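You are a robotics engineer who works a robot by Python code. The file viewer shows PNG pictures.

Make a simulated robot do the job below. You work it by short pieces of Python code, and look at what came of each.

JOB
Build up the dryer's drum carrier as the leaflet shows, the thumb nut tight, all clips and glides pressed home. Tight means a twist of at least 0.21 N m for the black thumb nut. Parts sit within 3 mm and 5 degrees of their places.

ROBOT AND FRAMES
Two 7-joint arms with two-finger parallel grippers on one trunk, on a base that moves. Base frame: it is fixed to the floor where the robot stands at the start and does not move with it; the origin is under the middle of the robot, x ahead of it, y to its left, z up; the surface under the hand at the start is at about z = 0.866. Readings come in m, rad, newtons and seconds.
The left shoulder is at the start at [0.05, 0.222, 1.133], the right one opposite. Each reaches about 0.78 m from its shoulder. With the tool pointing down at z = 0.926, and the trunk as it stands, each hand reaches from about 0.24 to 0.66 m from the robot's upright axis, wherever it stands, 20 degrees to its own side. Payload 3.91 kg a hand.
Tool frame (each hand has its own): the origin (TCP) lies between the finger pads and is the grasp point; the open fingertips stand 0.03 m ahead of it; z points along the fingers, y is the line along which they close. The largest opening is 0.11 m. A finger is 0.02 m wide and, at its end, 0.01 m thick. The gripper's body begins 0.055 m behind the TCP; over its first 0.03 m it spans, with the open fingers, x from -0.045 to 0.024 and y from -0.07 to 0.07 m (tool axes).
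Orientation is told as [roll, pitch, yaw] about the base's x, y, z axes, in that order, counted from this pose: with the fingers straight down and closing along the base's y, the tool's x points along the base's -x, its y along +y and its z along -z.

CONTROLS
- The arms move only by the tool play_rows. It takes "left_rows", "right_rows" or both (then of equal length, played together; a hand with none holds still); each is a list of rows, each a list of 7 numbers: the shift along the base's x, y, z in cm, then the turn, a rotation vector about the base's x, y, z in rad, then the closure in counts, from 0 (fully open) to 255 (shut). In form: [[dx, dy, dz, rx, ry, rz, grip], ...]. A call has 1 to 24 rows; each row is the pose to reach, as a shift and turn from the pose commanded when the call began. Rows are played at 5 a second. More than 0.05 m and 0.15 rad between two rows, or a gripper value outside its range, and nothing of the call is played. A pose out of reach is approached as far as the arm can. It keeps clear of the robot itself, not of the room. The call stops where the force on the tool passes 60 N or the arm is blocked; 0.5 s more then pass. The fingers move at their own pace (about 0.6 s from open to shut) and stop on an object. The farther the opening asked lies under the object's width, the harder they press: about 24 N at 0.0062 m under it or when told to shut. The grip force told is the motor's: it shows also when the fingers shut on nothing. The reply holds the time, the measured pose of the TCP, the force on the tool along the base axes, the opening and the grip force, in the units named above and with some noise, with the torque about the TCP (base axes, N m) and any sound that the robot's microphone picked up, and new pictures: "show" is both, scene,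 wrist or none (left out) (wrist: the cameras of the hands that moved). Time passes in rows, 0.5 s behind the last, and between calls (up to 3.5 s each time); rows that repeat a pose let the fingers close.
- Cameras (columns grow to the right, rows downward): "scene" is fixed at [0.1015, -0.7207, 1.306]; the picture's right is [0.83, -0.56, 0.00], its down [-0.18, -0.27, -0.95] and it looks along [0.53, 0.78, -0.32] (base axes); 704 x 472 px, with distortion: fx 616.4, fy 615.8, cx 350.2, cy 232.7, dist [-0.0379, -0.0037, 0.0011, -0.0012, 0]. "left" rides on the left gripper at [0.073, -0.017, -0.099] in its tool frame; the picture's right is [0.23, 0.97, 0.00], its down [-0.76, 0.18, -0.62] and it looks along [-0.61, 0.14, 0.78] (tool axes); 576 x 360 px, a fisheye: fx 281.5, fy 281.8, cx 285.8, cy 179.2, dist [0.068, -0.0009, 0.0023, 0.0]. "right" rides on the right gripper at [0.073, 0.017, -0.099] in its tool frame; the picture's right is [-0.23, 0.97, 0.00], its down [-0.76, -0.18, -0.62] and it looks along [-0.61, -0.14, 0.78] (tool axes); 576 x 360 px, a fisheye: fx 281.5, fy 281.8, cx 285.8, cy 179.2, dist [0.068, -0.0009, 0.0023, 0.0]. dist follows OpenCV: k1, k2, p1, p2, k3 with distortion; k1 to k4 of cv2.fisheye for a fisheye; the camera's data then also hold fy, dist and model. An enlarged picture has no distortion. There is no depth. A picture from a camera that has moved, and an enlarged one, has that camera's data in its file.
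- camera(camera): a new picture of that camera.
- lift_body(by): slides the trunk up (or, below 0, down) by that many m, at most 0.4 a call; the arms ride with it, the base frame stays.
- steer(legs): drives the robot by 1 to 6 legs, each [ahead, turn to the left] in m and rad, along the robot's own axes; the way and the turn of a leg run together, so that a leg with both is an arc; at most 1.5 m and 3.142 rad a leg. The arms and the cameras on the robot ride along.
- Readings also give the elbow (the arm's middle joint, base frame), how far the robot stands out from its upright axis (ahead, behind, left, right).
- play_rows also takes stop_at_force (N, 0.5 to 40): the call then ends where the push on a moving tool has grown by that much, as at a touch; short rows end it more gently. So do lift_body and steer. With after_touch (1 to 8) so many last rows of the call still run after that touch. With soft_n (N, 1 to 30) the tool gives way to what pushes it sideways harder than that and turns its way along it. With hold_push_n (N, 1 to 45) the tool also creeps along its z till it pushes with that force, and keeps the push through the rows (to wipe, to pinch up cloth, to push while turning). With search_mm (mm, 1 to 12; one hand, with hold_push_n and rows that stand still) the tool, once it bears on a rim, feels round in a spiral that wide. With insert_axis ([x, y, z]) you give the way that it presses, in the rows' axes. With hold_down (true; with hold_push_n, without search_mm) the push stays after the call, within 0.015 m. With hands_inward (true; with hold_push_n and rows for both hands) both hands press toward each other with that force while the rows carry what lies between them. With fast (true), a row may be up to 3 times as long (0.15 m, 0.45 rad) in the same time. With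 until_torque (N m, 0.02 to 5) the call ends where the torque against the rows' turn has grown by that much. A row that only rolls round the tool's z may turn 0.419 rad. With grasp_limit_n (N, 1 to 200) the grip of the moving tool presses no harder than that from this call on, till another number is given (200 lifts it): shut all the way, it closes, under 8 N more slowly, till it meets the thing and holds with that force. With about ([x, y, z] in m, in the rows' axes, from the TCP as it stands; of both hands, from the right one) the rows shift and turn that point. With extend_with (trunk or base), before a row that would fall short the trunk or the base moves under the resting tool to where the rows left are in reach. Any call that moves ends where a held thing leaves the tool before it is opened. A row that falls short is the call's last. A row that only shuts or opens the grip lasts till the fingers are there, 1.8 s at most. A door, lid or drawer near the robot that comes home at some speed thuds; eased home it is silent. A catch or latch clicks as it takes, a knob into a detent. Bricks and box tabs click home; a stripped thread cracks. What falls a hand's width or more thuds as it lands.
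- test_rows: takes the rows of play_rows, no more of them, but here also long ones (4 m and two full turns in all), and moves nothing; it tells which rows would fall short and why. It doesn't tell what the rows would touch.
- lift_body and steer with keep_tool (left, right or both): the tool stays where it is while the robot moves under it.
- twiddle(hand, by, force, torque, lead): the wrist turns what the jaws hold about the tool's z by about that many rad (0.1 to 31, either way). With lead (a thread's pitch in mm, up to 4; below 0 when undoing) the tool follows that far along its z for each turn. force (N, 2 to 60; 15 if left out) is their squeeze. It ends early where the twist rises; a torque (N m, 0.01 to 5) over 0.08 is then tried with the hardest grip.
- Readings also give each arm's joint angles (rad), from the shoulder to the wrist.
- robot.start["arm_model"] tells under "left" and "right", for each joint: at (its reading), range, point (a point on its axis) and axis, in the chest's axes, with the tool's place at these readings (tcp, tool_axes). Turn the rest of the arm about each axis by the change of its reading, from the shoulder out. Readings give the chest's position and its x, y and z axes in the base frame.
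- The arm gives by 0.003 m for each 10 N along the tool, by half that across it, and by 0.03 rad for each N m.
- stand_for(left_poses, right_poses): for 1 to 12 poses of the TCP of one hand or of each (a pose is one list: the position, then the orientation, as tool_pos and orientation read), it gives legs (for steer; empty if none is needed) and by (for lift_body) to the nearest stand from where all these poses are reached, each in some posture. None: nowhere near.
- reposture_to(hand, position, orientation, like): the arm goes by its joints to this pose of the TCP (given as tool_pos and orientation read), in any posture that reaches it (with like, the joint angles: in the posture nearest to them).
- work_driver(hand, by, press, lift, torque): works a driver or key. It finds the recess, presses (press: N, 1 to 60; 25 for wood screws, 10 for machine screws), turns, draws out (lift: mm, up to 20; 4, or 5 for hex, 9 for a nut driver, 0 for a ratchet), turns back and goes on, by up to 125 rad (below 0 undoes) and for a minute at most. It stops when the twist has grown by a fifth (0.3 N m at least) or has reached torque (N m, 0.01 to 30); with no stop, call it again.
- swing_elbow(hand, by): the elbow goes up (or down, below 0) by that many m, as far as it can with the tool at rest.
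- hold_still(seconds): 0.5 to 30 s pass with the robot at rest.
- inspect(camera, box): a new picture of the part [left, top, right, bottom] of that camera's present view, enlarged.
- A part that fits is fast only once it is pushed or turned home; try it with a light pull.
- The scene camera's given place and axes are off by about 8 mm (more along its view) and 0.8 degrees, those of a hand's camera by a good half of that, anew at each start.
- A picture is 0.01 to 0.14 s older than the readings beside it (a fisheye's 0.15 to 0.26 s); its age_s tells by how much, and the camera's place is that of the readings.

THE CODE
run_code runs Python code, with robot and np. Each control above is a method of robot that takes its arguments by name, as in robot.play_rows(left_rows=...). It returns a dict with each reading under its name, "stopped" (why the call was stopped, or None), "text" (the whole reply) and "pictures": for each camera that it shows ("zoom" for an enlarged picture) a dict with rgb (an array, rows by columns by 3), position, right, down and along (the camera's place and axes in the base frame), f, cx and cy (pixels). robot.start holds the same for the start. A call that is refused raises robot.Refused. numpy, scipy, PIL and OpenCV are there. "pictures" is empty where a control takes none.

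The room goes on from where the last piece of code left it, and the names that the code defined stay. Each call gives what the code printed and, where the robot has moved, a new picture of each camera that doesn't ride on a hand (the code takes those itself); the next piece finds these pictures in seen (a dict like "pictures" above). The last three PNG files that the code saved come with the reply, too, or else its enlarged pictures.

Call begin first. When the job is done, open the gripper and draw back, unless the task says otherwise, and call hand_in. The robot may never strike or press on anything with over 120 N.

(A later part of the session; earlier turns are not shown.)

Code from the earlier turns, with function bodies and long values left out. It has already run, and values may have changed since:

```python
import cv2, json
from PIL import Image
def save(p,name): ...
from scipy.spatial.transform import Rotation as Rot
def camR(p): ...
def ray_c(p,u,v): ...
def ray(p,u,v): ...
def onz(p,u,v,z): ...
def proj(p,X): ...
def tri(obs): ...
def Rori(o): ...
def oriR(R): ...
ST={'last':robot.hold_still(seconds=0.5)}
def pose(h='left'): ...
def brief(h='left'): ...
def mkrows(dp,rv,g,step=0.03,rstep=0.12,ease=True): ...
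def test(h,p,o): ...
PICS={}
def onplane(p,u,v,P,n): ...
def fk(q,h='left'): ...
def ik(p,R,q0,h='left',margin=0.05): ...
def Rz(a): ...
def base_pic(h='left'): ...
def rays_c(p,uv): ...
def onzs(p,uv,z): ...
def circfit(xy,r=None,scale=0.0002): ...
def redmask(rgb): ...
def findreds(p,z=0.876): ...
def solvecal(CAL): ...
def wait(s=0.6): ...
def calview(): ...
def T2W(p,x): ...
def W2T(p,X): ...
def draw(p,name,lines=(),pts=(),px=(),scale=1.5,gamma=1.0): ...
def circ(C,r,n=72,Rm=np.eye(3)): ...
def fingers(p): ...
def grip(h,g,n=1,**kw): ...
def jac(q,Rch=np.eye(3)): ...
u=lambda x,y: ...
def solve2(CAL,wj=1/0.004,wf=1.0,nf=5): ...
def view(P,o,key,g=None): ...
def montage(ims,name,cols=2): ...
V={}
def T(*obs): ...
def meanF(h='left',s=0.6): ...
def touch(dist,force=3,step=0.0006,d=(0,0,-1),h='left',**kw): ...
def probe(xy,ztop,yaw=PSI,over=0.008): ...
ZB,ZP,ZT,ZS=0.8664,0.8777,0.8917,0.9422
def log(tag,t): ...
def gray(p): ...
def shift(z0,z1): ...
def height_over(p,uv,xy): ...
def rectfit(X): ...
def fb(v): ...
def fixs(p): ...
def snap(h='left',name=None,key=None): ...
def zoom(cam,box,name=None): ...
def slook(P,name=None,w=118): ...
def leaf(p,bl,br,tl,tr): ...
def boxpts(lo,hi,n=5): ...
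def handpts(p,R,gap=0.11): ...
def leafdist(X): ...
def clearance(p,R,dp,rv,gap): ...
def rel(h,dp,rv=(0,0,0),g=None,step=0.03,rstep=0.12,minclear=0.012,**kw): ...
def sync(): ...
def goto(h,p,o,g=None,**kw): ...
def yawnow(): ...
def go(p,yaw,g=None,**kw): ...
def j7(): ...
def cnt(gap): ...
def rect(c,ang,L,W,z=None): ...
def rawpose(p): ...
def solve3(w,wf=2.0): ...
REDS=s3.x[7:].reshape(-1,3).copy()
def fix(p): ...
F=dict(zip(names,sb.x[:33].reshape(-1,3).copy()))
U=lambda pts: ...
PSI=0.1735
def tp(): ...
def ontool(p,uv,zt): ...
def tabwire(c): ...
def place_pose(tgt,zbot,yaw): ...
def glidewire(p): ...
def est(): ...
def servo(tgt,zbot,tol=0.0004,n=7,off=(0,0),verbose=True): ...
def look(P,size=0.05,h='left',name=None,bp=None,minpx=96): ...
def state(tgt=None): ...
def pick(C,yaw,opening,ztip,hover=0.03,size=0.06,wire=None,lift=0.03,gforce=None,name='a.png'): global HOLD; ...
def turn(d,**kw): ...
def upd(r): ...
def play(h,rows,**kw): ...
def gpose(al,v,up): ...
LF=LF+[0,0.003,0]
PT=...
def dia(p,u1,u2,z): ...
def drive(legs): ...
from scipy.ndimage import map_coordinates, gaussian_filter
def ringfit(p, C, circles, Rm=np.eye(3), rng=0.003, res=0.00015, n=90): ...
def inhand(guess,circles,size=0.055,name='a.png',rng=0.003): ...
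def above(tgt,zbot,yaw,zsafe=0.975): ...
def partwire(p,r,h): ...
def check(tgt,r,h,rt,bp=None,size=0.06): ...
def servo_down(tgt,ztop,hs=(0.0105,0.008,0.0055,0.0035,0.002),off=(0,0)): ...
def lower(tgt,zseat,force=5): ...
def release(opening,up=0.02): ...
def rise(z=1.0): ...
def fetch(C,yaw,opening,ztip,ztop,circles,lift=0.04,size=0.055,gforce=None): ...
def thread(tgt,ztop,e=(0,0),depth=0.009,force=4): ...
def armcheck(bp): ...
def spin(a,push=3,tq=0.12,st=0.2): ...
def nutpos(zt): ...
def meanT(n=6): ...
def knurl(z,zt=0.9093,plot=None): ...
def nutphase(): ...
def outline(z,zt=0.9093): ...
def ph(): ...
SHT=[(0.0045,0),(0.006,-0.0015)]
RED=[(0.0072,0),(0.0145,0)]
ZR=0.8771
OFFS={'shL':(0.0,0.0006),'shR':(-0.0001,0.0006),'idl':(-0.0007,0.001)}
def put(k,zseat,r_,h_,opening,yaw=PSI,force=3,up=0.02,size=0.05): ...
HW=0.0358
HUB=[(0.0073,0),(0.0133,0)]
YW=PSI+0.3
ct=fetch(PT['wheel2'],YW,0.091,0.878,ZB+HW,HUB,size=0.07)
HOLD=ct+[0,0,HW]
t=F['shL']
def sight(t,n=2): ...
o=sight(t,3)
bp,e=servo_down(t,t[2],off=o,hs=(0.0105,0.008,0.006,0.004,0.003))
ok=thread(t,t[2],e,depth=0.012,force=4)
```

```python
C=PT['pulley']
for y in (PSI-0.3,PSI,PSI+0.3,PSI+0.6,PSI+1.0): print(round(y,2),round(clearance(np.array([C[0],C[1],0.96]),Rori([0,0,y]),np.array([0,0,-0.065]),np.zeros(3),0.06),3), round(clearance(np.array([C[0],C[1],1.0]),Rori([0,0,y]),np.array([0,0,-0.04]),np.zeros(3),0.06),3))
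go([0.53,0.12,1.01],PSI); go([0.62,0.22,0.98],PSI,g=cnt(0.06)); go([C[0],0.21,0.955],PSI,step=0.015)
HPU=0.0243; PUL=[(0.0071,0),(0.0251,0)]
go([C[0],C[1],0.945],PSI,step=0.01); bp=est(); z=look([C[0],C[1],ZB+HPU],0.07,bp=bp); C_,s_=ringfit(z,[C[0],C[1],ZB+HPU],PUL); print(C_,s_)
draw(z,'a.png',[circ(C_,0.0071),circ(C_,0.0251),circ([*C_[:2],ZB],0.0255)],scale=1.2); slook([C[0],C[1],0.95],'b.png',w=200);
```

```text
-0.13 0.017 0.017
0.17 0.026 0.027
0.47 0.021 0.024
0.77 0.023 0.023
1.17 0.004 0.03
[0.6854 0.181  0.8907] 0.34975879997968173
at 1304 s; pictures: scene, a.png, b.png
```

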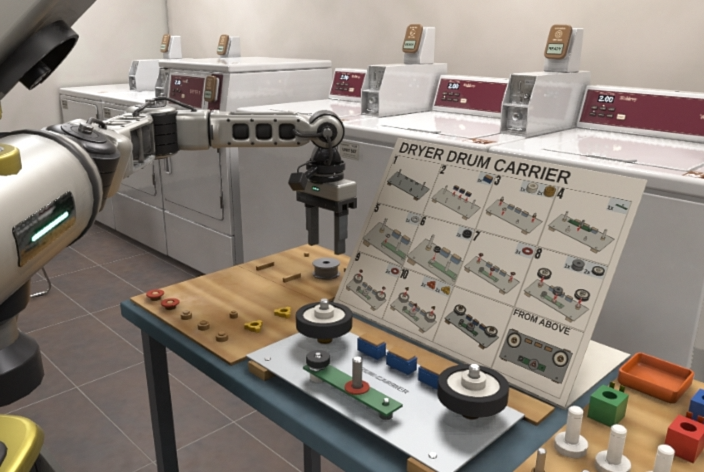

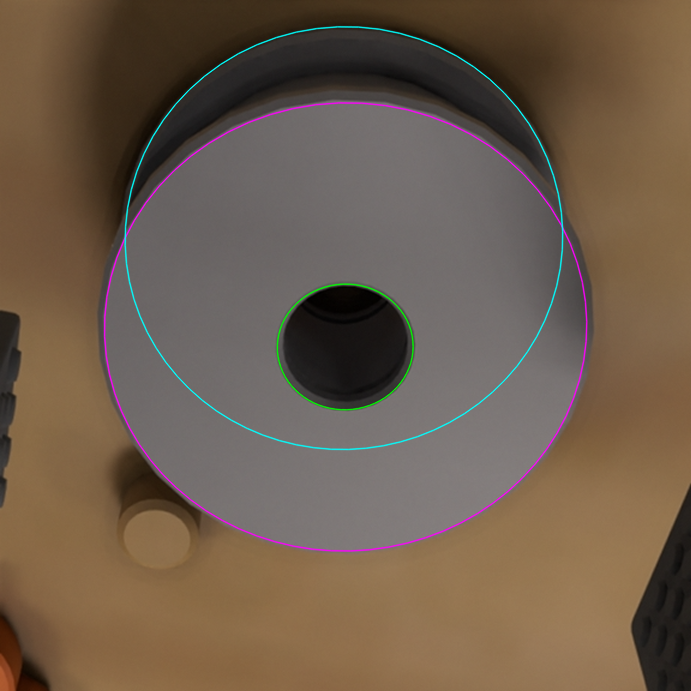

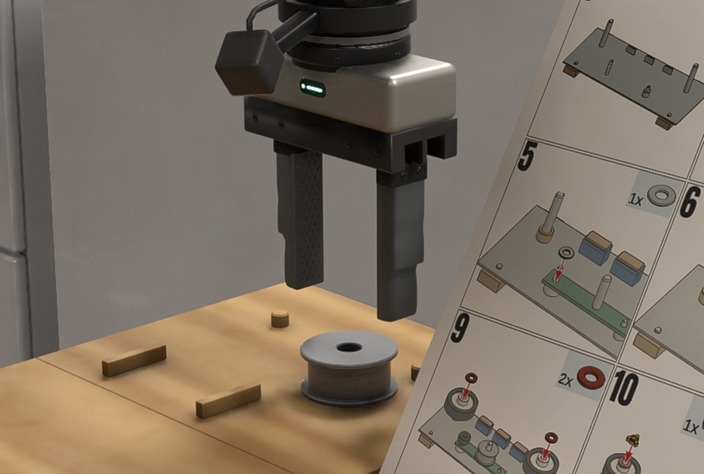

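```python
ZG,ct=pick(np.array([0.686,0.1812,ZB+HPU]),PSI,0.060,ZB+0.0015,hover=0.045,lift=0.045)
ct,im=inhand([ct[0]+0.001,-0.0002,ZG-ZB-HPU],PUL,0.07,name='b.png'); HOLD=ct+[0,0,HPU]
go([0.66,0.22,0.96],PSI,step=0.015); go([0.58,0.22,1.0],PSI); go([0.50,0.08,1.02],PSI)
t=F['idl']; YP=PSI+0.5; go([t[0]+0.02,t[1]+0.012,1.02],YP); o=sight(t,3)
above(t,t[2]+0.014,YP,zsafe=0.96)
bp,e=servo_down(t,t[2],off=o,hs=(0.0105,0.008,0.006,0.004,0.003))
z,zs=check(t,0.0255,HPU,0.006,bp,size=0.08)
```

```text
servo [[-1.2, 0.4, -18.4], [-0.3, 0.6, 0.2]]
at depth [ 0.6 -0.  -1.3]
left pos [0.6865, 0.1826, 0.8988] ori [0.001, -0.001, 0.174] F [-0.4, 0.4, 0.7] gap 0.0509 gf 24.4 stop None
tcp z [np.float64(0.898806964761963), np.float64(0.8989152158575777)] F [0.33, 0.35, 0.33] C in tool [ 0.0005 -0.0006  0.0082]
in hand [ 0.0006 -0.      0.0082] score 0.349
sight [-0.7  0.3  0. ] 0.36 [[304.  66.]]
sight [-0.7  0.7  0. ] 0.34 [[304.  67.]]
sight [-0.5  0.3  0. ] 0.34 [[305.  69.]]
servo [[-0.3, 0.3], [-1.9, -0.7], [1.1, 0.5], [-0.4, -0.2], [0.1, 1.1], [0.2, 1.0]] gap 0.0041
bottom-target [-0.8 -0.6  4.1] ori [-0.003 -0.002  0.675]
at 1332 s; pictures: scene, b.png, c.png, a.png
```

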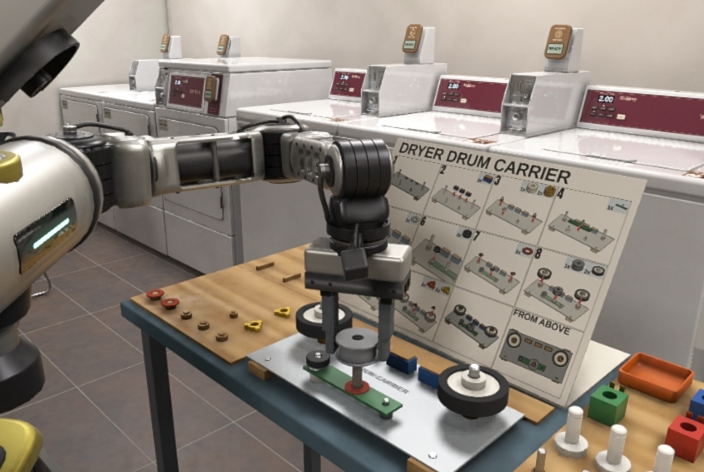

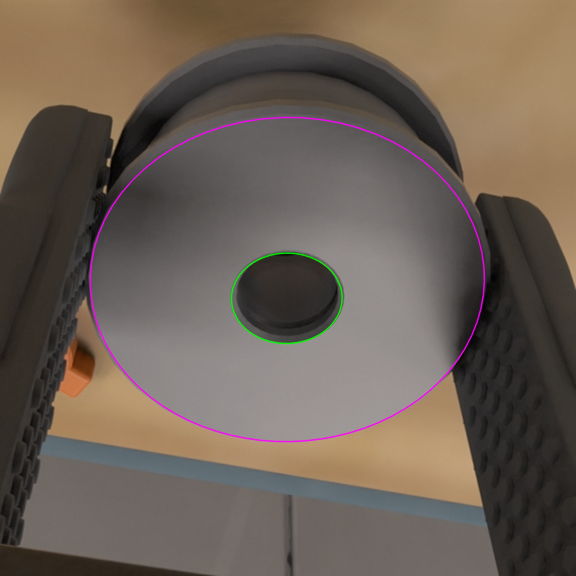

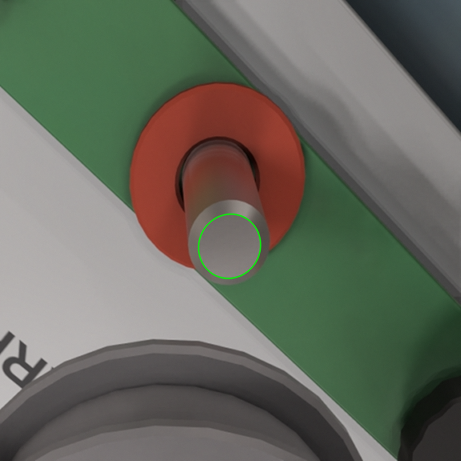

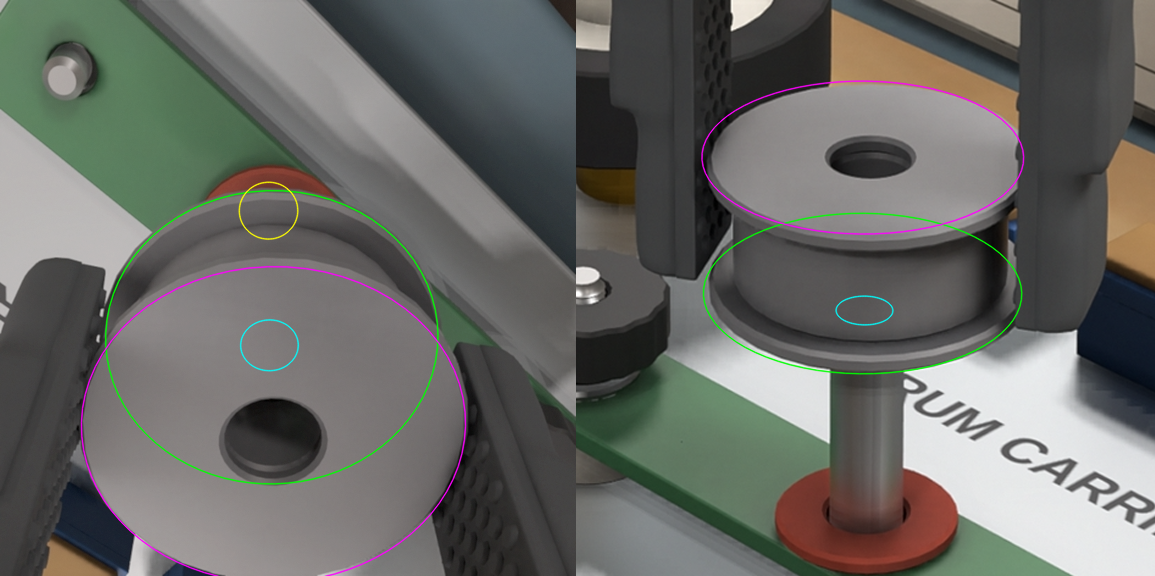

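```python
ok=thread(t,t[2],e*1.5,depth=0.013,force=4)
if ok:
    lower(t,0.8965,force=5); h=T2W(est(),HOLD)[2]; print(h)
    if h<0.899: release(0.060,up=0.035); rise(1.01)
slook([*t[:2],0.91],'c.png');
```

```text
bottom z 0.9254 dxy [0.1 1.3] F [ 0.1   0.27 -0.48] T [-0.04, 0.01, 0.0] gap 0.0511 ori [-0.003 -0.002  0.673]
threaded True stopped False
seat: True
bottom z 0.8969 dxy [-0.1  0.7] F [0.14 0.26 0.32] T [-0.02, 0.0, -0.03] gap 0.0511 ori [0.004 0.002 0.674]
0.896878717359904
at 1352 s; pictures: scene, c.png
```

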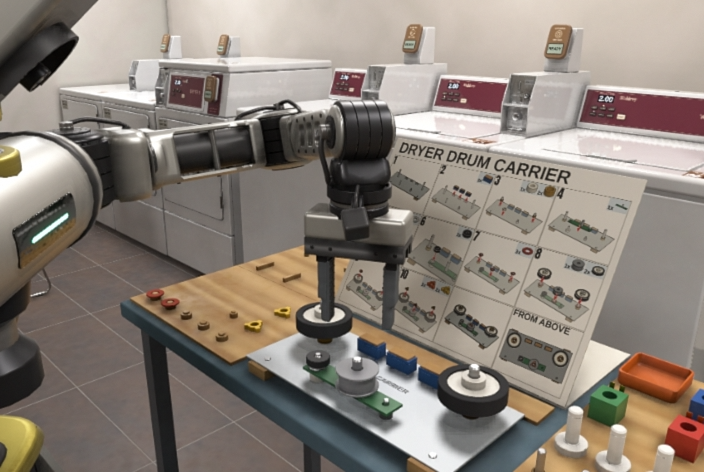

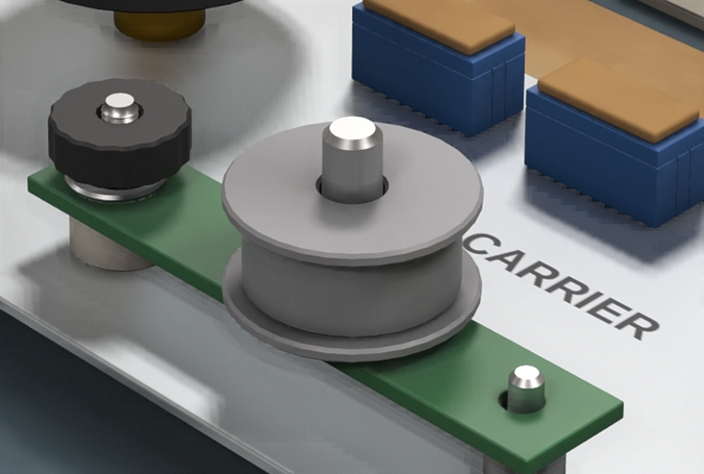

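```python
z1=zoom('scene',[485,315,590,385],'a.png'); PICS['fa']=z1
go([0.52,0.08,1.01],PSI); go([0.60,0.22,0.99],PSI); go([0.70,0.215,0.965],PSI,g=cnt(0.07))
bp=est(); z=look(PT['oclip'],0.05,bp=bp); PICS['oc1']=z
OC=np.array([0.7606,0.1531,0.8745]); C_,s_=ringfit(z,OC,[(0.0067,0),(0.0095,0)]); print(C_,s_)
def topdown(z,C,half=0.022,res=0.00006,Rm=None):
    g=np.arange(-half,half,res); U_,V_=np.meshgrid(g,g)
    if Rm is None: X=np.array(C)+np.stack([-V_,-U_,0*U_],-1).reshape(-1,3)   # up=+x, left=+y
    else: X=np.array(C)+np.stack([-V_,U_,0*U_],-1).reshape(-1,3)@Rm.T
    uv=proj(z,X).reshape(len(g),len(g),2).astype(np.float32); return cv2.remap(z['rgb'],uv[...,0],uv[...,1],cv2.INTER_CUBIC)
Image.fromarray(topdown(z,C_)).save('b.png'); OC=C_
zoom('scene',[345,270,445,337],'c.png');
```

```text
[0.7604 0.1523 0.8745] 0.14804348477710327
at 1358 s; pictures: scene, a.png, b.png, c.png
```

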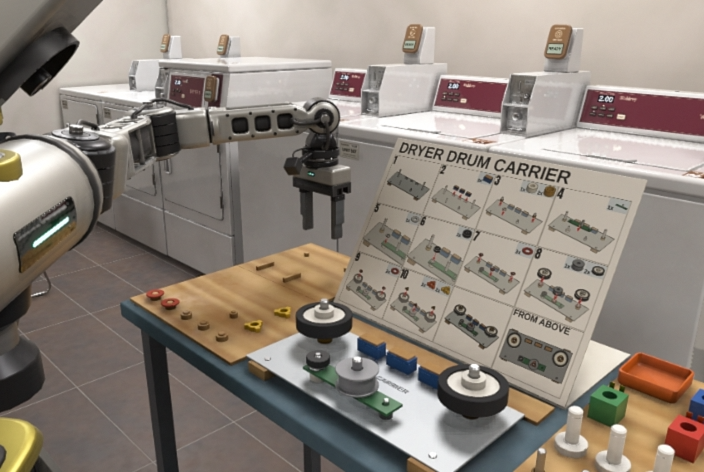

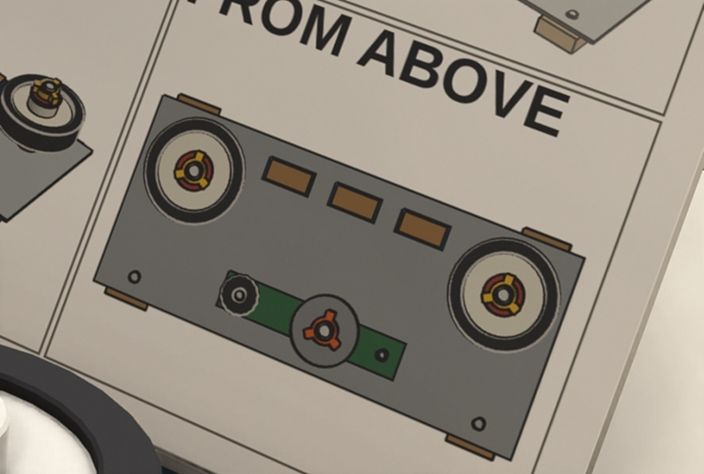

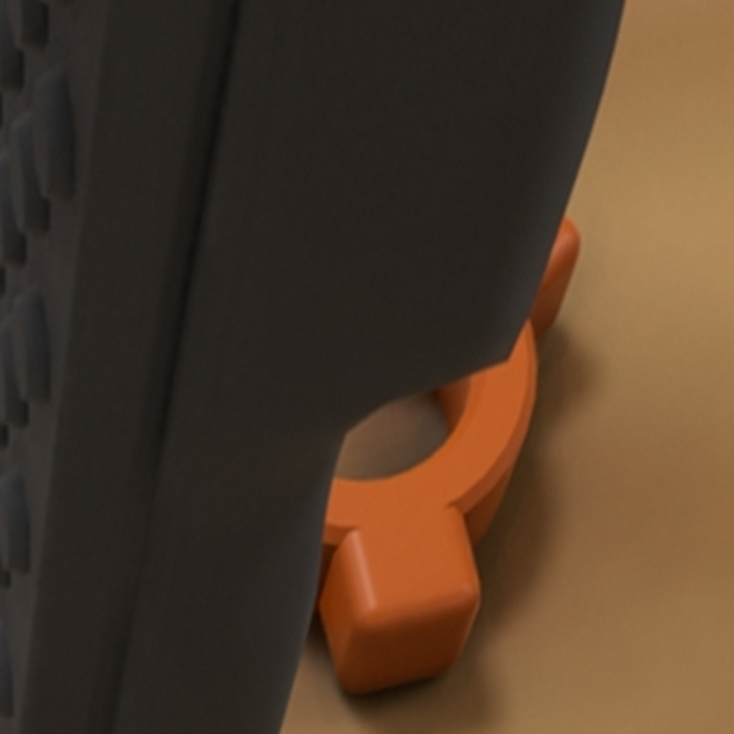

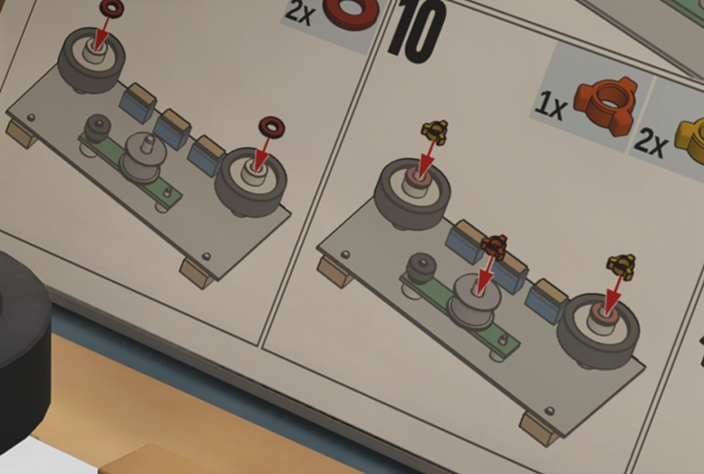

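```python
OC=np.array([0.7606,0.1531,0.8745])
ims=[topdown(V[k][3],OC,res=0.0000765) for k in ('v1','v2')]; montage(ims,'a.png')
def clipwire(C,ang,Rl=0.0157,w=0.0033,Rm=np.eye(3)):
    pts=[]
    for k in range(3):
        a=ang+k*2*np.pi/3; e=np.array([np.cos(a),np.sin(a),0]); f=np.array([-e[1],e[0],0]); s0=np.sqrt(0.0098**2-w*w)
        pts+=[s0*e-w*f,Rl*e-w*f,Rl*e+w*f,s0*e+w*f]+[0.0098*np.array([np.cos(b),np.sin(b),0]) for b in np.linspace(a+0.35,a+2.094-0.35,10)]
    pts.append(pts[0]); return np.array(C)+np.array(pts)@Rm.T
for y in np.radians([-75,-15,45,105,165,225]):
    print(np.degrees(y).round(),[round(leafdist(handpts(np.array([OC[0],OC[1]+dy,z_]),Rori([0,0,y]),0.035)),3) for dy,z_ in [(0,0.897),(0,0.92),(0,0.94),(0.03,0.92),(0.06,0.92),(0.06,0.95)]])
print(LF)
bp=snap(); draw(bp,'b.png',[np.linspace(LF[0],LF[3],30)],scale=1.5)
```

```text
-75.0 [np.float64(0.007), np.float64(0.007), np.float64(0.007), np.float64(0.036), np.float64(0.066), np.float64(0.066)]
-15.0 [np.float64(0.004), np.float64(0.0), np.float64(0.0), np.float64(0.027), np.float64(0.056), np.float64(0.049)]
45.0 [np.float64(0.002), np.float64(0.0), np.float64(0.001), np.float64(0.001), np.float64(0.021), np.float64(0.022)]
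105.0 [np.float64(0.01), np.float64(0.01), np.float64(0.01), np.float64(0.037), np.float64(0.043), np.float64(0.029)]
165.0 [np.float64(0.007), np.float64(0.002), np.float64(0.001), np.float64(0.028), np.float64(0.056), np.float64(0.049)]
225.0 [np.float64(0.01), np.float64(0.009), np.float64(0.009), np.float64(0.038), np.float64(0.061), np.float64(0.049)]
[[ 0.6286  0.072   0.864 ]
 [ 0.6968 -0.3354  0.864 ]
 [ 0.8555 -0.3088  1.1212]
 [ 0.7702  0.0957  1.1244]]
at 1358 s; pictures: a.png, b.png
```

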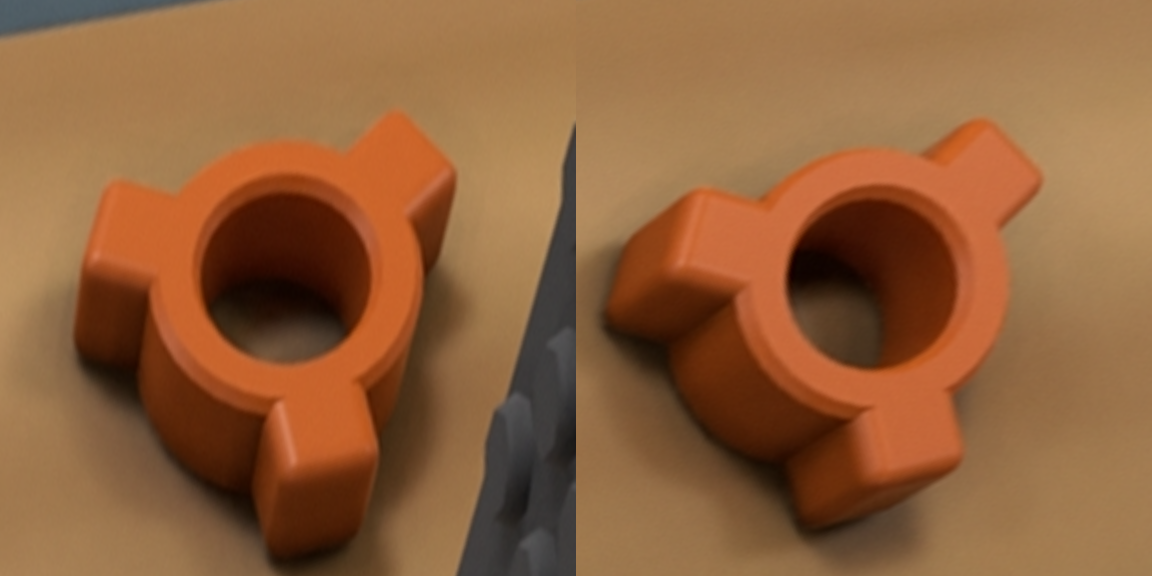

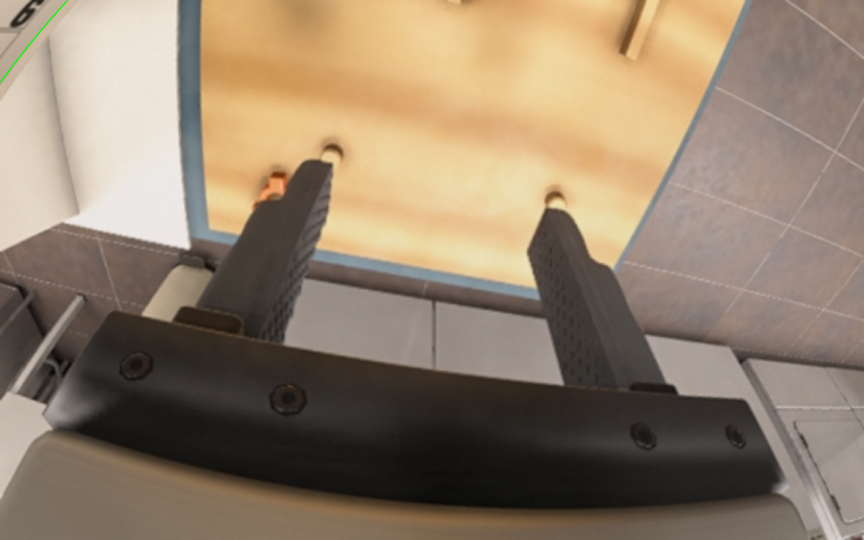

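```python
AO=np.radians(73.5); YO=np.radians(283.5)
Rt=Rori([0,0,YO])@Rot.from_euler('y',-0.16).as_matrix()
tipO=np.array([OC[0],OC[1],ZB+0.003])-0.0022*Rt[:,1]; PO=tipO-0.03*Rt[:,2]+np.array([-Rt[0,2],-Rt[1,2],0])*(-0.002)
print([round(leafdist(handpts(PO+[0,dy,dz],Rt,0.035)),3) for dy,dz in [(0,0),(0,0.02),(0,0.04),(0.05,0.03)]])
go([0.68,0.25,0.97],PSI,g=cnt(0.033)); go([0.62,0.27,0.98],PSI); turn(YO-PSI); print(j7())
goto('left',[0.72,0.25,0.95],Rt); goto('left',PO+[0,0.05,0.025],Rt,step=0.015); print(ST['last']['left_joint angles'])
r=goto('left',PO+[0,0,0.02],Rt,step=0.005,stop_at_force=3); bp=est(); brief()
z=look(OC,0.06,bp=bp); draw(z,'a.png',[clipwire(OC,AO,0.0149)]+fingers(z),scale=1.2)
slook([0.75,0.13,1.02],'b.png',w=260);
```

```text
[np.float64(0.026), np.float64(0.023), np.float64(0.022), np.float64(0.072)]
2.122
[1.26, 1.395, -1.272, 1.018, -1.466, 1.468, 1.972]
left pos [0.7567, 0.1561, 0.919] ori [0.005, -0.161, -1.334] F [-0.6, -1.5, -0.1] gap 0.0329 gf 0.1 stop None
at 1374 s; pictures: scene, a.png, b.png
```

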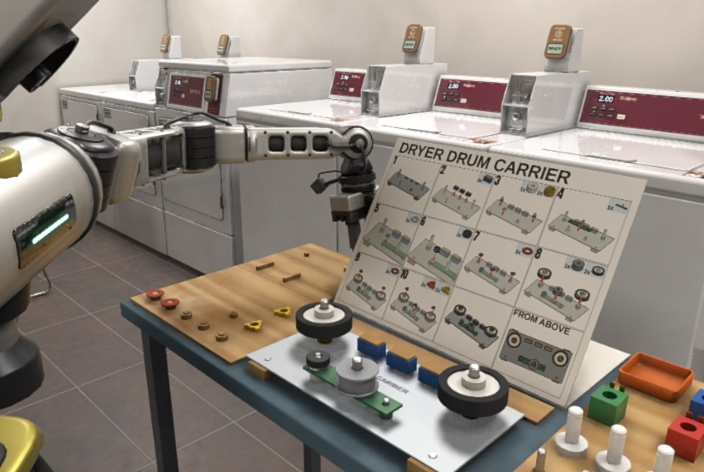

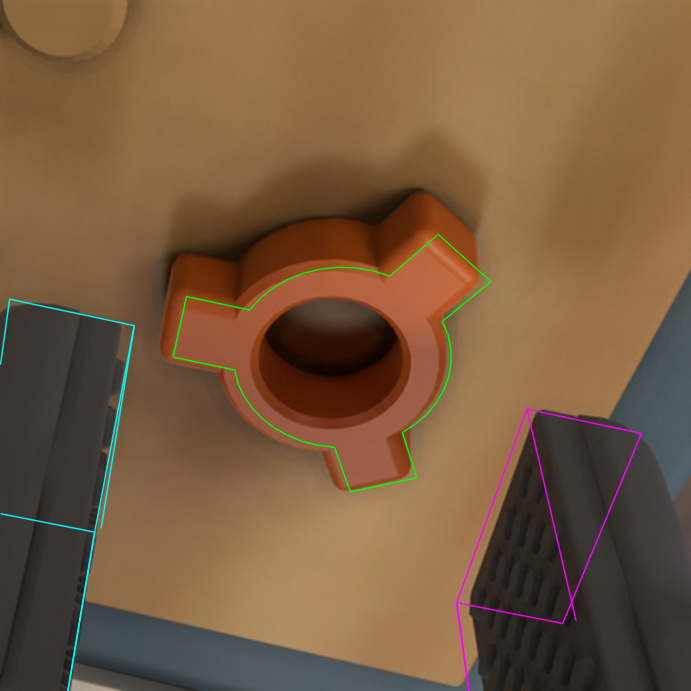

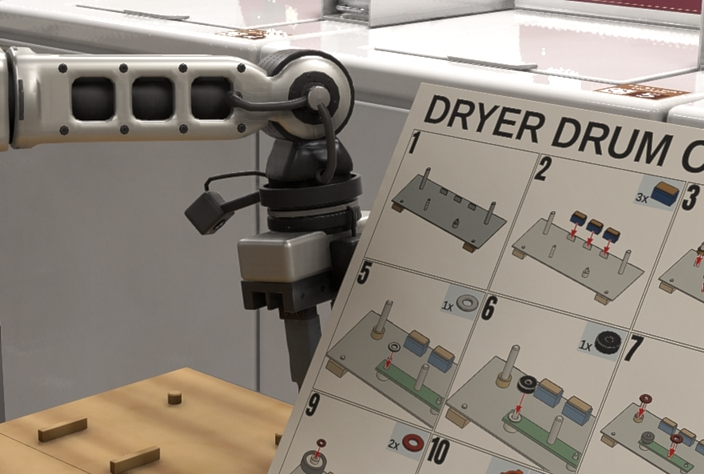

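```python
PO2=PO+np.array([-0.0005,0,0])
r=rel('left',PO2+[0,0,0.002]-bp['tp'],step=0.002,stop_at_force=3); p=est(); print((p['tp']-PO2)*1000)
r=rel('left',(PO2-p['tp'])*[0.6,0.6,1],step=0.0007,stop_at_force=3); p=est(); print((p['tp']-PO2)*1000)
grip('left',255); p=est(); brief(); zg=p['tp'][2]
rel('left',[0,0,0.008],step=0.002); rel('left',[0,0.003,0.014],step=0.004); rel('left',[-0.005,0.06,0.01],step=0.01)
bp=est(); z=look(T2W(bp,[0,0,0.025]),0.05,bp=bp); save(z,'a.png'); brief()
goto('left',[0.68,0.25,0.95],Rt,step=0.02)
```

```text
[-0.069   1.6661  2.5657]
[ 0.0247 -1.2403  0.2467]
left pos [0.7568, 0.1566, 0.8988] ori [0.004, -0.162, -1.334] F [0.1, 0.0, -0.1] gap 0.0251 gf 24.0 stop None
left pos [0.7508, 0.2204, 0.932] ori [0.007, -0.161, -1.334] F [-0.4, -0.1, 0.4] gap 0.0251 gf 24.3 stop None
at 1385 s; pictures: scene, a.png
```

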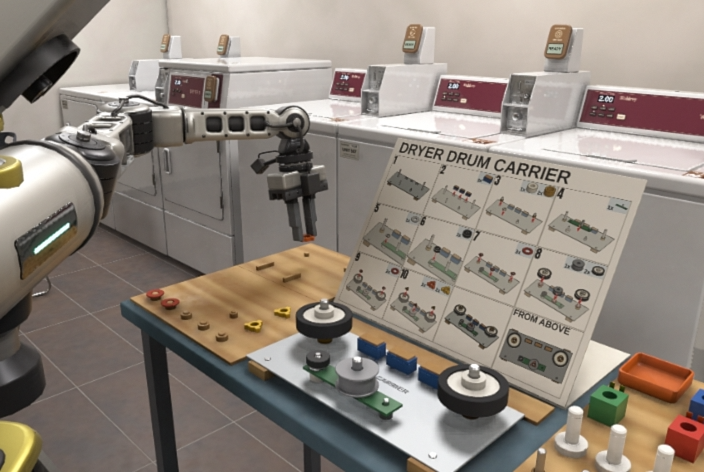

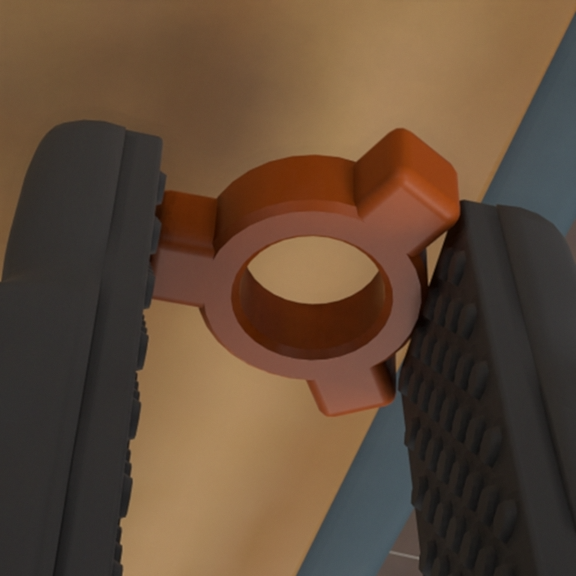

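```python
goto('left',[0.545,0.185,0.95],Rt,step=0.02); print(j7())
goto('left',[0.545,0.185,zg+0.008],Rt,step=0.008); r=touch(0.012,2.5,step=0.0004); print(r['stopped']); p=est(); print(p['tp'],zg)
rel('left',[0,0,0.0004]); grip('left',cnt(0.034)); wait(0.8); rel('left',[0,0,0.02],step=0.004); rel('left',[0,0,0.07])
OC2=T2W(p,[0,0.0022,0.0255]); print(OC2)
go([0.56,0.21,1.0],YO); turn(PSI-YO); print(j7())
go([0.52,0.05,1.04],PSI); go([0.49,-0.08,1.04],PSI)
drive([[0,0.56],[-0.118,0],[0,-0.8]])
go([0.42,0.0,1.03],PSI)
bp=view([0.47,0.10,0.99],[0,0,PSI],'v6',g=0)
CL={'o':np.array([OC2[0],OC2[1],0.8745]),'y1':np.array([0.468,0.06,0.8745]),'y2':np.array([0.525,0.075,0.8745])}
save(bp,'b.png')
```

```text
2.347
stopped in row 20 (left hand): the force on the tool changed by as much as was asked; the commanded pose now lies on the row's line, as far along as the tool got
[0.5454 0.1847 0.8994] 0.8992603613945644
[0.5484 0.1813 0.8742]
-2.389
None [-0.029, -0.1021, -0.81]
left pos [0.3633, -0.1802, 1.0386] ori [0.003, 0.0, -0.079] F [-1.1, -0.7, -0.2] gap 0.0342 gf 0.1 stop None
at 1419 s; pictures: scene, b.png
```

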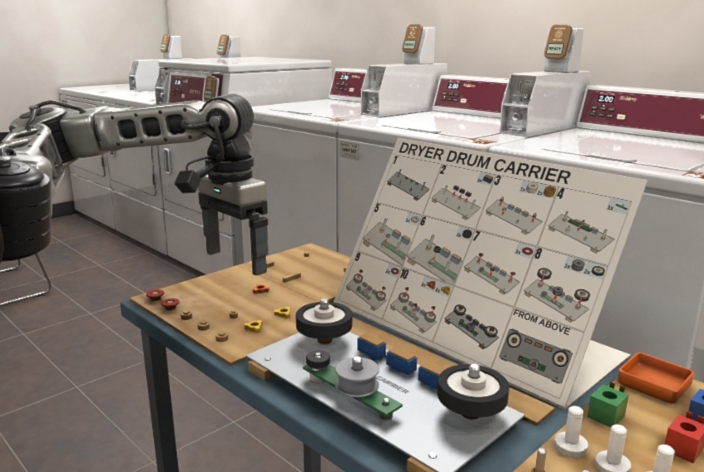

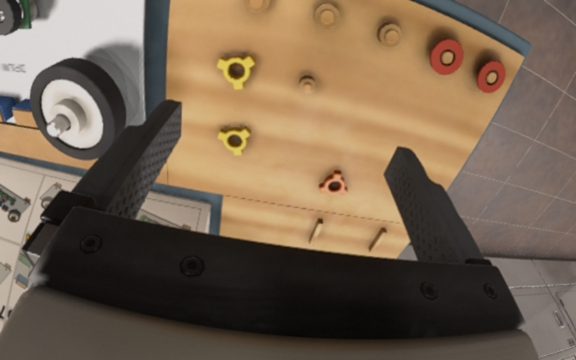

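```python
CL['y1']=onz(bp,236,71,0.8745); CL['y2']=onz(bp,234,141,0.8745); CL['o']=onz(bp,333,185,0.8745)
CLP=[(0.0074,0),(0.0066,-0.0008)]
def clipfit(z,C,Rm=np.eye(3),rng=0.002):
    C_,s_=ringfit(z,C,CLP,Rm,rng)
    im=np.log(z['rgb'].astype(np.float32)+12); g=np.sqrt(sum(gaussian_filter(im[...,k],1.2,order=o)**2 for k in range(3) for o in ((0,1),(1,0))))
    best=[]
    for ang in np.radians(np.arange(0,120,0.5)):
        pts=[]
        for k in range(3):
            a=ang+k*2*np.pi/3; e=np.array([np.cos(a),np.sin(a),0]); f=np.array([-e[1],e[0],0])
            for w in (-0.0033,0.0033): pts+=[s*e+w*f for s in np.linspace(0.0108,0.0145,6)]
            pts+=[0.0152*e+w*f for w in np.linspace(-0.003,0.003,6)]
        uv=proj(z,C_+np.array(pts)@Rm.T); best.append((np.sqrt(map_coordinates(g,[uv[:,1],uv[:,0]],order=1)).mean(),ang))
    return C_,max(best)[1]
ims=[]; CA={}
for k in CL:
    z=look(CL[k],0.045,bp=bp); CL[k],CA[k]=clipfit(z,CL[k]); print(k,CL[k],np.degrees(CA[k])); ims.append(draw(z,None,[clipwire(CL[k],CA[k],0.0152),circ(CL[k],0.0074)],scale=0.8))
montage(ims,'d.png',3)
ct=fetch(REDS[3]+[0,-0.0003,0],PSI,0.038,ZR-0.0055,ZR,RED); HOLD=ct+[0,0,0.0027]
assert 0.027<ST['last']['left_finger_gap']<0.031 and abs(ct[0])<0.003
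t=F['shL']; rise(1.01); go([t[0]+0.008,t[1],1.01],PSI); o=sight(t,3); OFFS['shL']=tuple((o+np.array(OFFS['shL']))/2)
ok=put('shL',0.9293,0.015,0.0027,0.038); print(ok)
slook([*t[:2],0.925],'c.png'); Image.open('d.png').save('b.png')
```

```text
o [0.5486 0.178  0.8745] 56.5
y1 [0.4771 0.0584 0.8745] 26.0
y2 [0.5377 0.0761 0.8745] 28.0
>> left hand out of reach, approached as far as the arm can: row 3 (row 3: joint 2, 6 at its end (1 is at the shoulder); short by 0.012 m and 0.0 rad)
>> left hand out of reach, approached as far as the arm can: row 2 (row 2: joint 2, 6 at its end (1 is at the shoulder); short by 0.005 m and 0.0 rad)
>> left hand out of reach, approached as far as the arm can: row 3 (row 3: joint 2 at its end (1 is at the shoulder); short by 0.005 m and 0.0 rad)
servo [[-0.4, 1.6, -23.9], [-1.4, 0.8, -21.0], [-1.3, 1.1, -13.1], [-2.4, 1.9, -5.0]]
at depth [-0.6  0.6 -1.2]
left pos [0.3969, 0.2021, 0.9009] ori [0.001, 0.009, 0.18] F [0.4, -0.3, 0.1] gap 0.0291 gf 23.9 stop None
tcp z [np.float64(0.9014883187977363), np.float64(0.9014858246637116)] F [0.29, 0.01, -0.17] C in tool [ 0.0006 -0.      0.0255]
in hand [-0.      0.      0.0244] score 0.387
sight [-0.1  1.   0. ] 0.45 [[298.  98.]]
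sight [-0.6  0.   0. ] 0.45 [[299. 101.]]
sight [0.7 1.3 0. ] 0.45 [[298. 100.]]
servo [[-0.1, 1.5], [-0.8, 0.8], [0.1, -0.2], [-0.4, -1.4], [-0.5, 0.0], [-0.6, -0.7]] gap 0.0013
bottom-target [0.5 1.5 1.3] ori [0.    0.003 0.175]
bottom z 0.9326 dxy [-0.8  0.2] F [ 0.   -0.38 -0.22] T [-0.03, 0.02, -0.01] gap 0.0291 ori [-0.     0.003  0.174]
threaded True stopped False
seat: True
bottom z 0.9289 dxy [-0.8  1.5] F [ 0.06 -0.2   0.27] T [-0.02, 0.01, 0.0] gap 0.0291 ori [0.    0.003 0.175]
True
at 1463 s; pictures: scene, a.png, c.png, b.png
```

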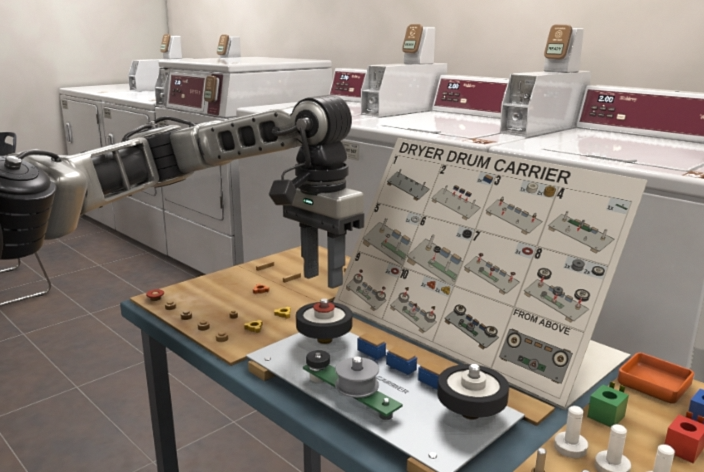

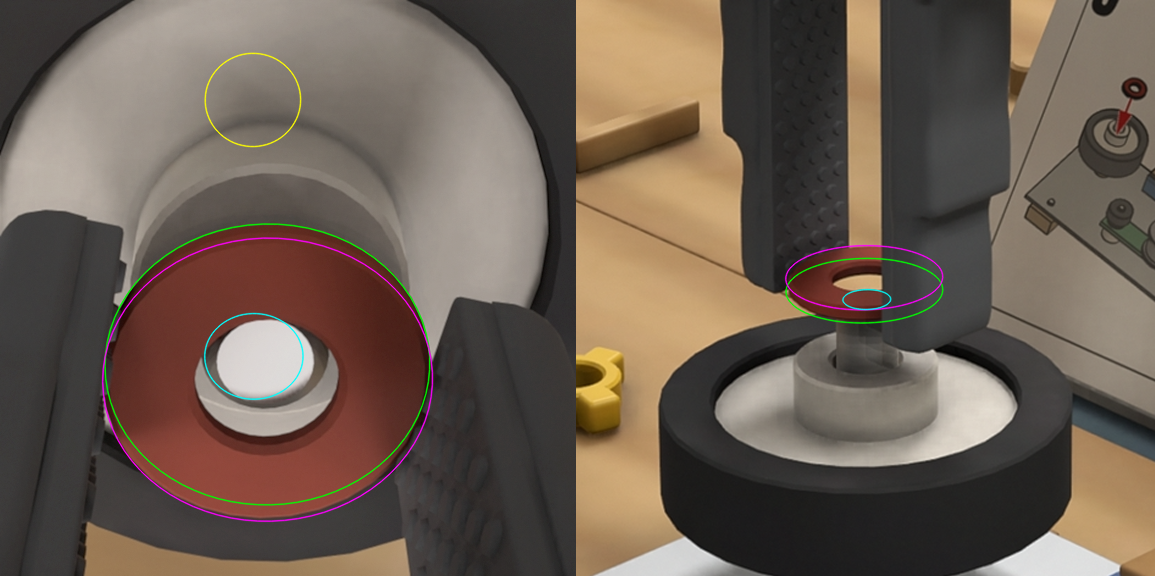

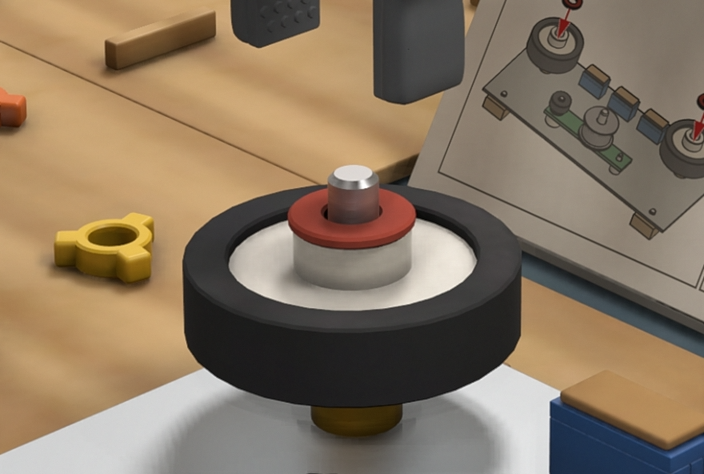

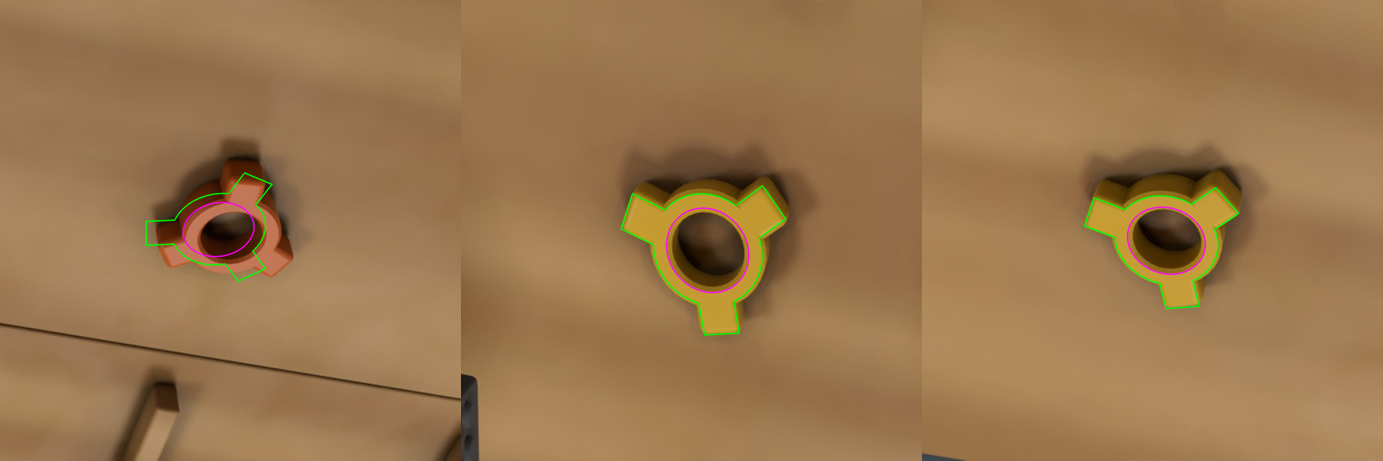

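```python
go([0.46,0.12,1.0],PSI); print(ST['last']['left_joint angles'],ST['last']['left_elbow'])
r=upd(robot.swing_elbow(hand='left',by=0.09)); print(r['left_joint angles'],r['left_elbow'],r['stopped']); wait(); sync()
print(test('left',[0.3876,0.2517,0.97],[0,0,PSI+0.3])); print(test('left',[0.3876,0.2517,0.90],[0,0,PSI+0.3]))
```

```text
[1.236, 2.246, -1.166, 2.124, -1.318, 1.578, -2.239] [0.2334, 0.2987, 1.1832]
[0.808, 2.393, -1.038, 2.122, -1.124, 1.272, -2.349] [0.2258, 0.2655, 1.2666] None
left hand would fall short: row 4 (row 4: joint 2, 6 at its end (1 is at the shoulder); short by 0.017 m and 0.035 rad; another posture of the arm reaches the last pose; with extend_with the robot looks for a place from which the rows are in reach)
left hand would fall short: row 4 (row 4: joint 2 at its end (1 is at the shoulder); short by 0.044 m and 0.07 rad; another posture of the arm reaches the last pose; with extend_with the robot looks for a place from which the rows are in reach)
at 1467 s; pictures: scene
```

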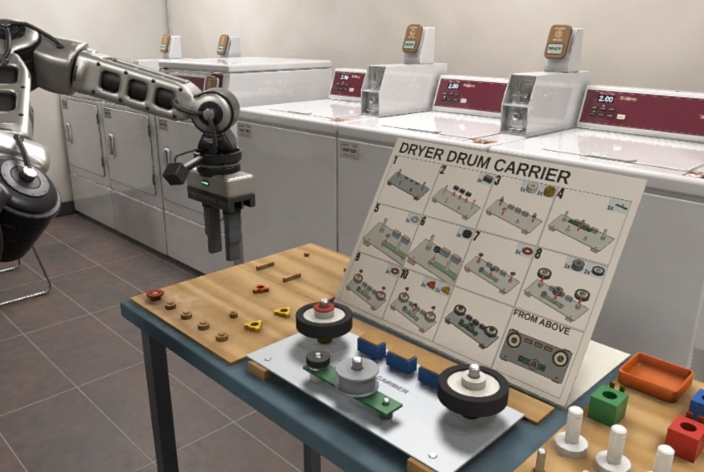

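```python
go([0.46,0.02,1.01],PSI); drive([[0,0.5]]); go([0.39,0.24,1.0],PSI)
print(test('left',[0.3876,0.2517,0.90],[0,0,PSI]),ST['last']['left_joint angles'])
ct=fetch(REDS[4]+[0,-0.0003,0],PSI,0.038,ZR-0.0055,ZR,RED); HOLD=ct+[0,0,0.0027]
assert 0.027<ST['last']['left_finger_gap']<0.031 and abs(ct[0])<0.003
rise(1.01); go([0.40,0.12,1.02],PSI+0.5); drive([[0,-0.5]]); print(ST['last']['left_joint angles'])
t=F['shR']; go([t[0]+0.008,t[1],1.01],PSI); o=sight(t,3); OFFS['shR']=tuple((o+np.array(OFFS['shR']))/2)
ok=put('shR',0.9293,0.015,0.0027,0.038); print(ok)
slook([*t[:2],0.925],'c.png');
```

```text
None [-0.0297, -0.1059, -0.322]
left pos [0.3441, 0.2362, 1.0106] ori [0.001, -0.006, 0.666] F [-1.1, -0.6, -0.2] gap 0.038 gf 0.0 stop None
every row is in reach [0.532, 1.995, -0.552, 2.023, -1.23, 1.433, -2.445]
servo [[-1.3, 1.7, -11.7], [0.7, -0.7, 0.0], [-0.2, -0.4, -0.3]]
at depth [ 0.7  0.3 -1.7]
left pos [0.3864, 0.2519, 0.9012] ori [-0.004, -0.002, 0.174] F [-0.1, -0.7, 0.5] gap 0.0292 gf 23.9 stop None
tcp z [np.float64(0.901289184440379), np.float64(0.9012899636986365)] F [0.22, -0.29, -0.34] C in tool [-0.0007 -0.0008  0.0253]
in hand [-0.0013  0.      0.0242] score 0.358
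None [-0.0287, -0.1023, -0.81]
left pos [0.453, -0.11, 1.02] ori [0.001, 0.004, 0.18] F [0.1, 1.0, -0.2] gap 0.0292 gf 24.2 stop None
[-0.131, 2.065, 0.199, 2.1, -1.114, 1.372, -1.587]
sight [-0.7  0.6  0. ] 0.41 [[298.  97.]]
sight [-2.  1.  0.] 0.40 [[296. 102.]]
sight [-1.   0.5  0. ] 0.41 [[298. 103.]]
servo [[-1.6, 0.8], [0.6, 0.1], [-0.0, 0.5], [-0.0, -0.6], [0.5, -1.0], [-0.7, -0.7]] gap 0.0016
bottom-target [-0.   1.5  1.6] ori [-0.     0.001  0.173]
bottom z 0.9346 dxy [0.3 0.2] F [-1.02  0.72  0.02] T [0.03, 0.1, 0.01] gap 0.0292 ori [0.002 0.003 0.171]
threaded True stopped False
seat: True
bottom z 0.9321 dxy [-0.5  0.9] F [ 0.08  0.46 -0.16] T [0.03, 0.04, 0.01] gap 0.0292 ori [0.    0.001 0.171]
True
at 1516 s; pictures: scene, b.png, a.png, c.png
```

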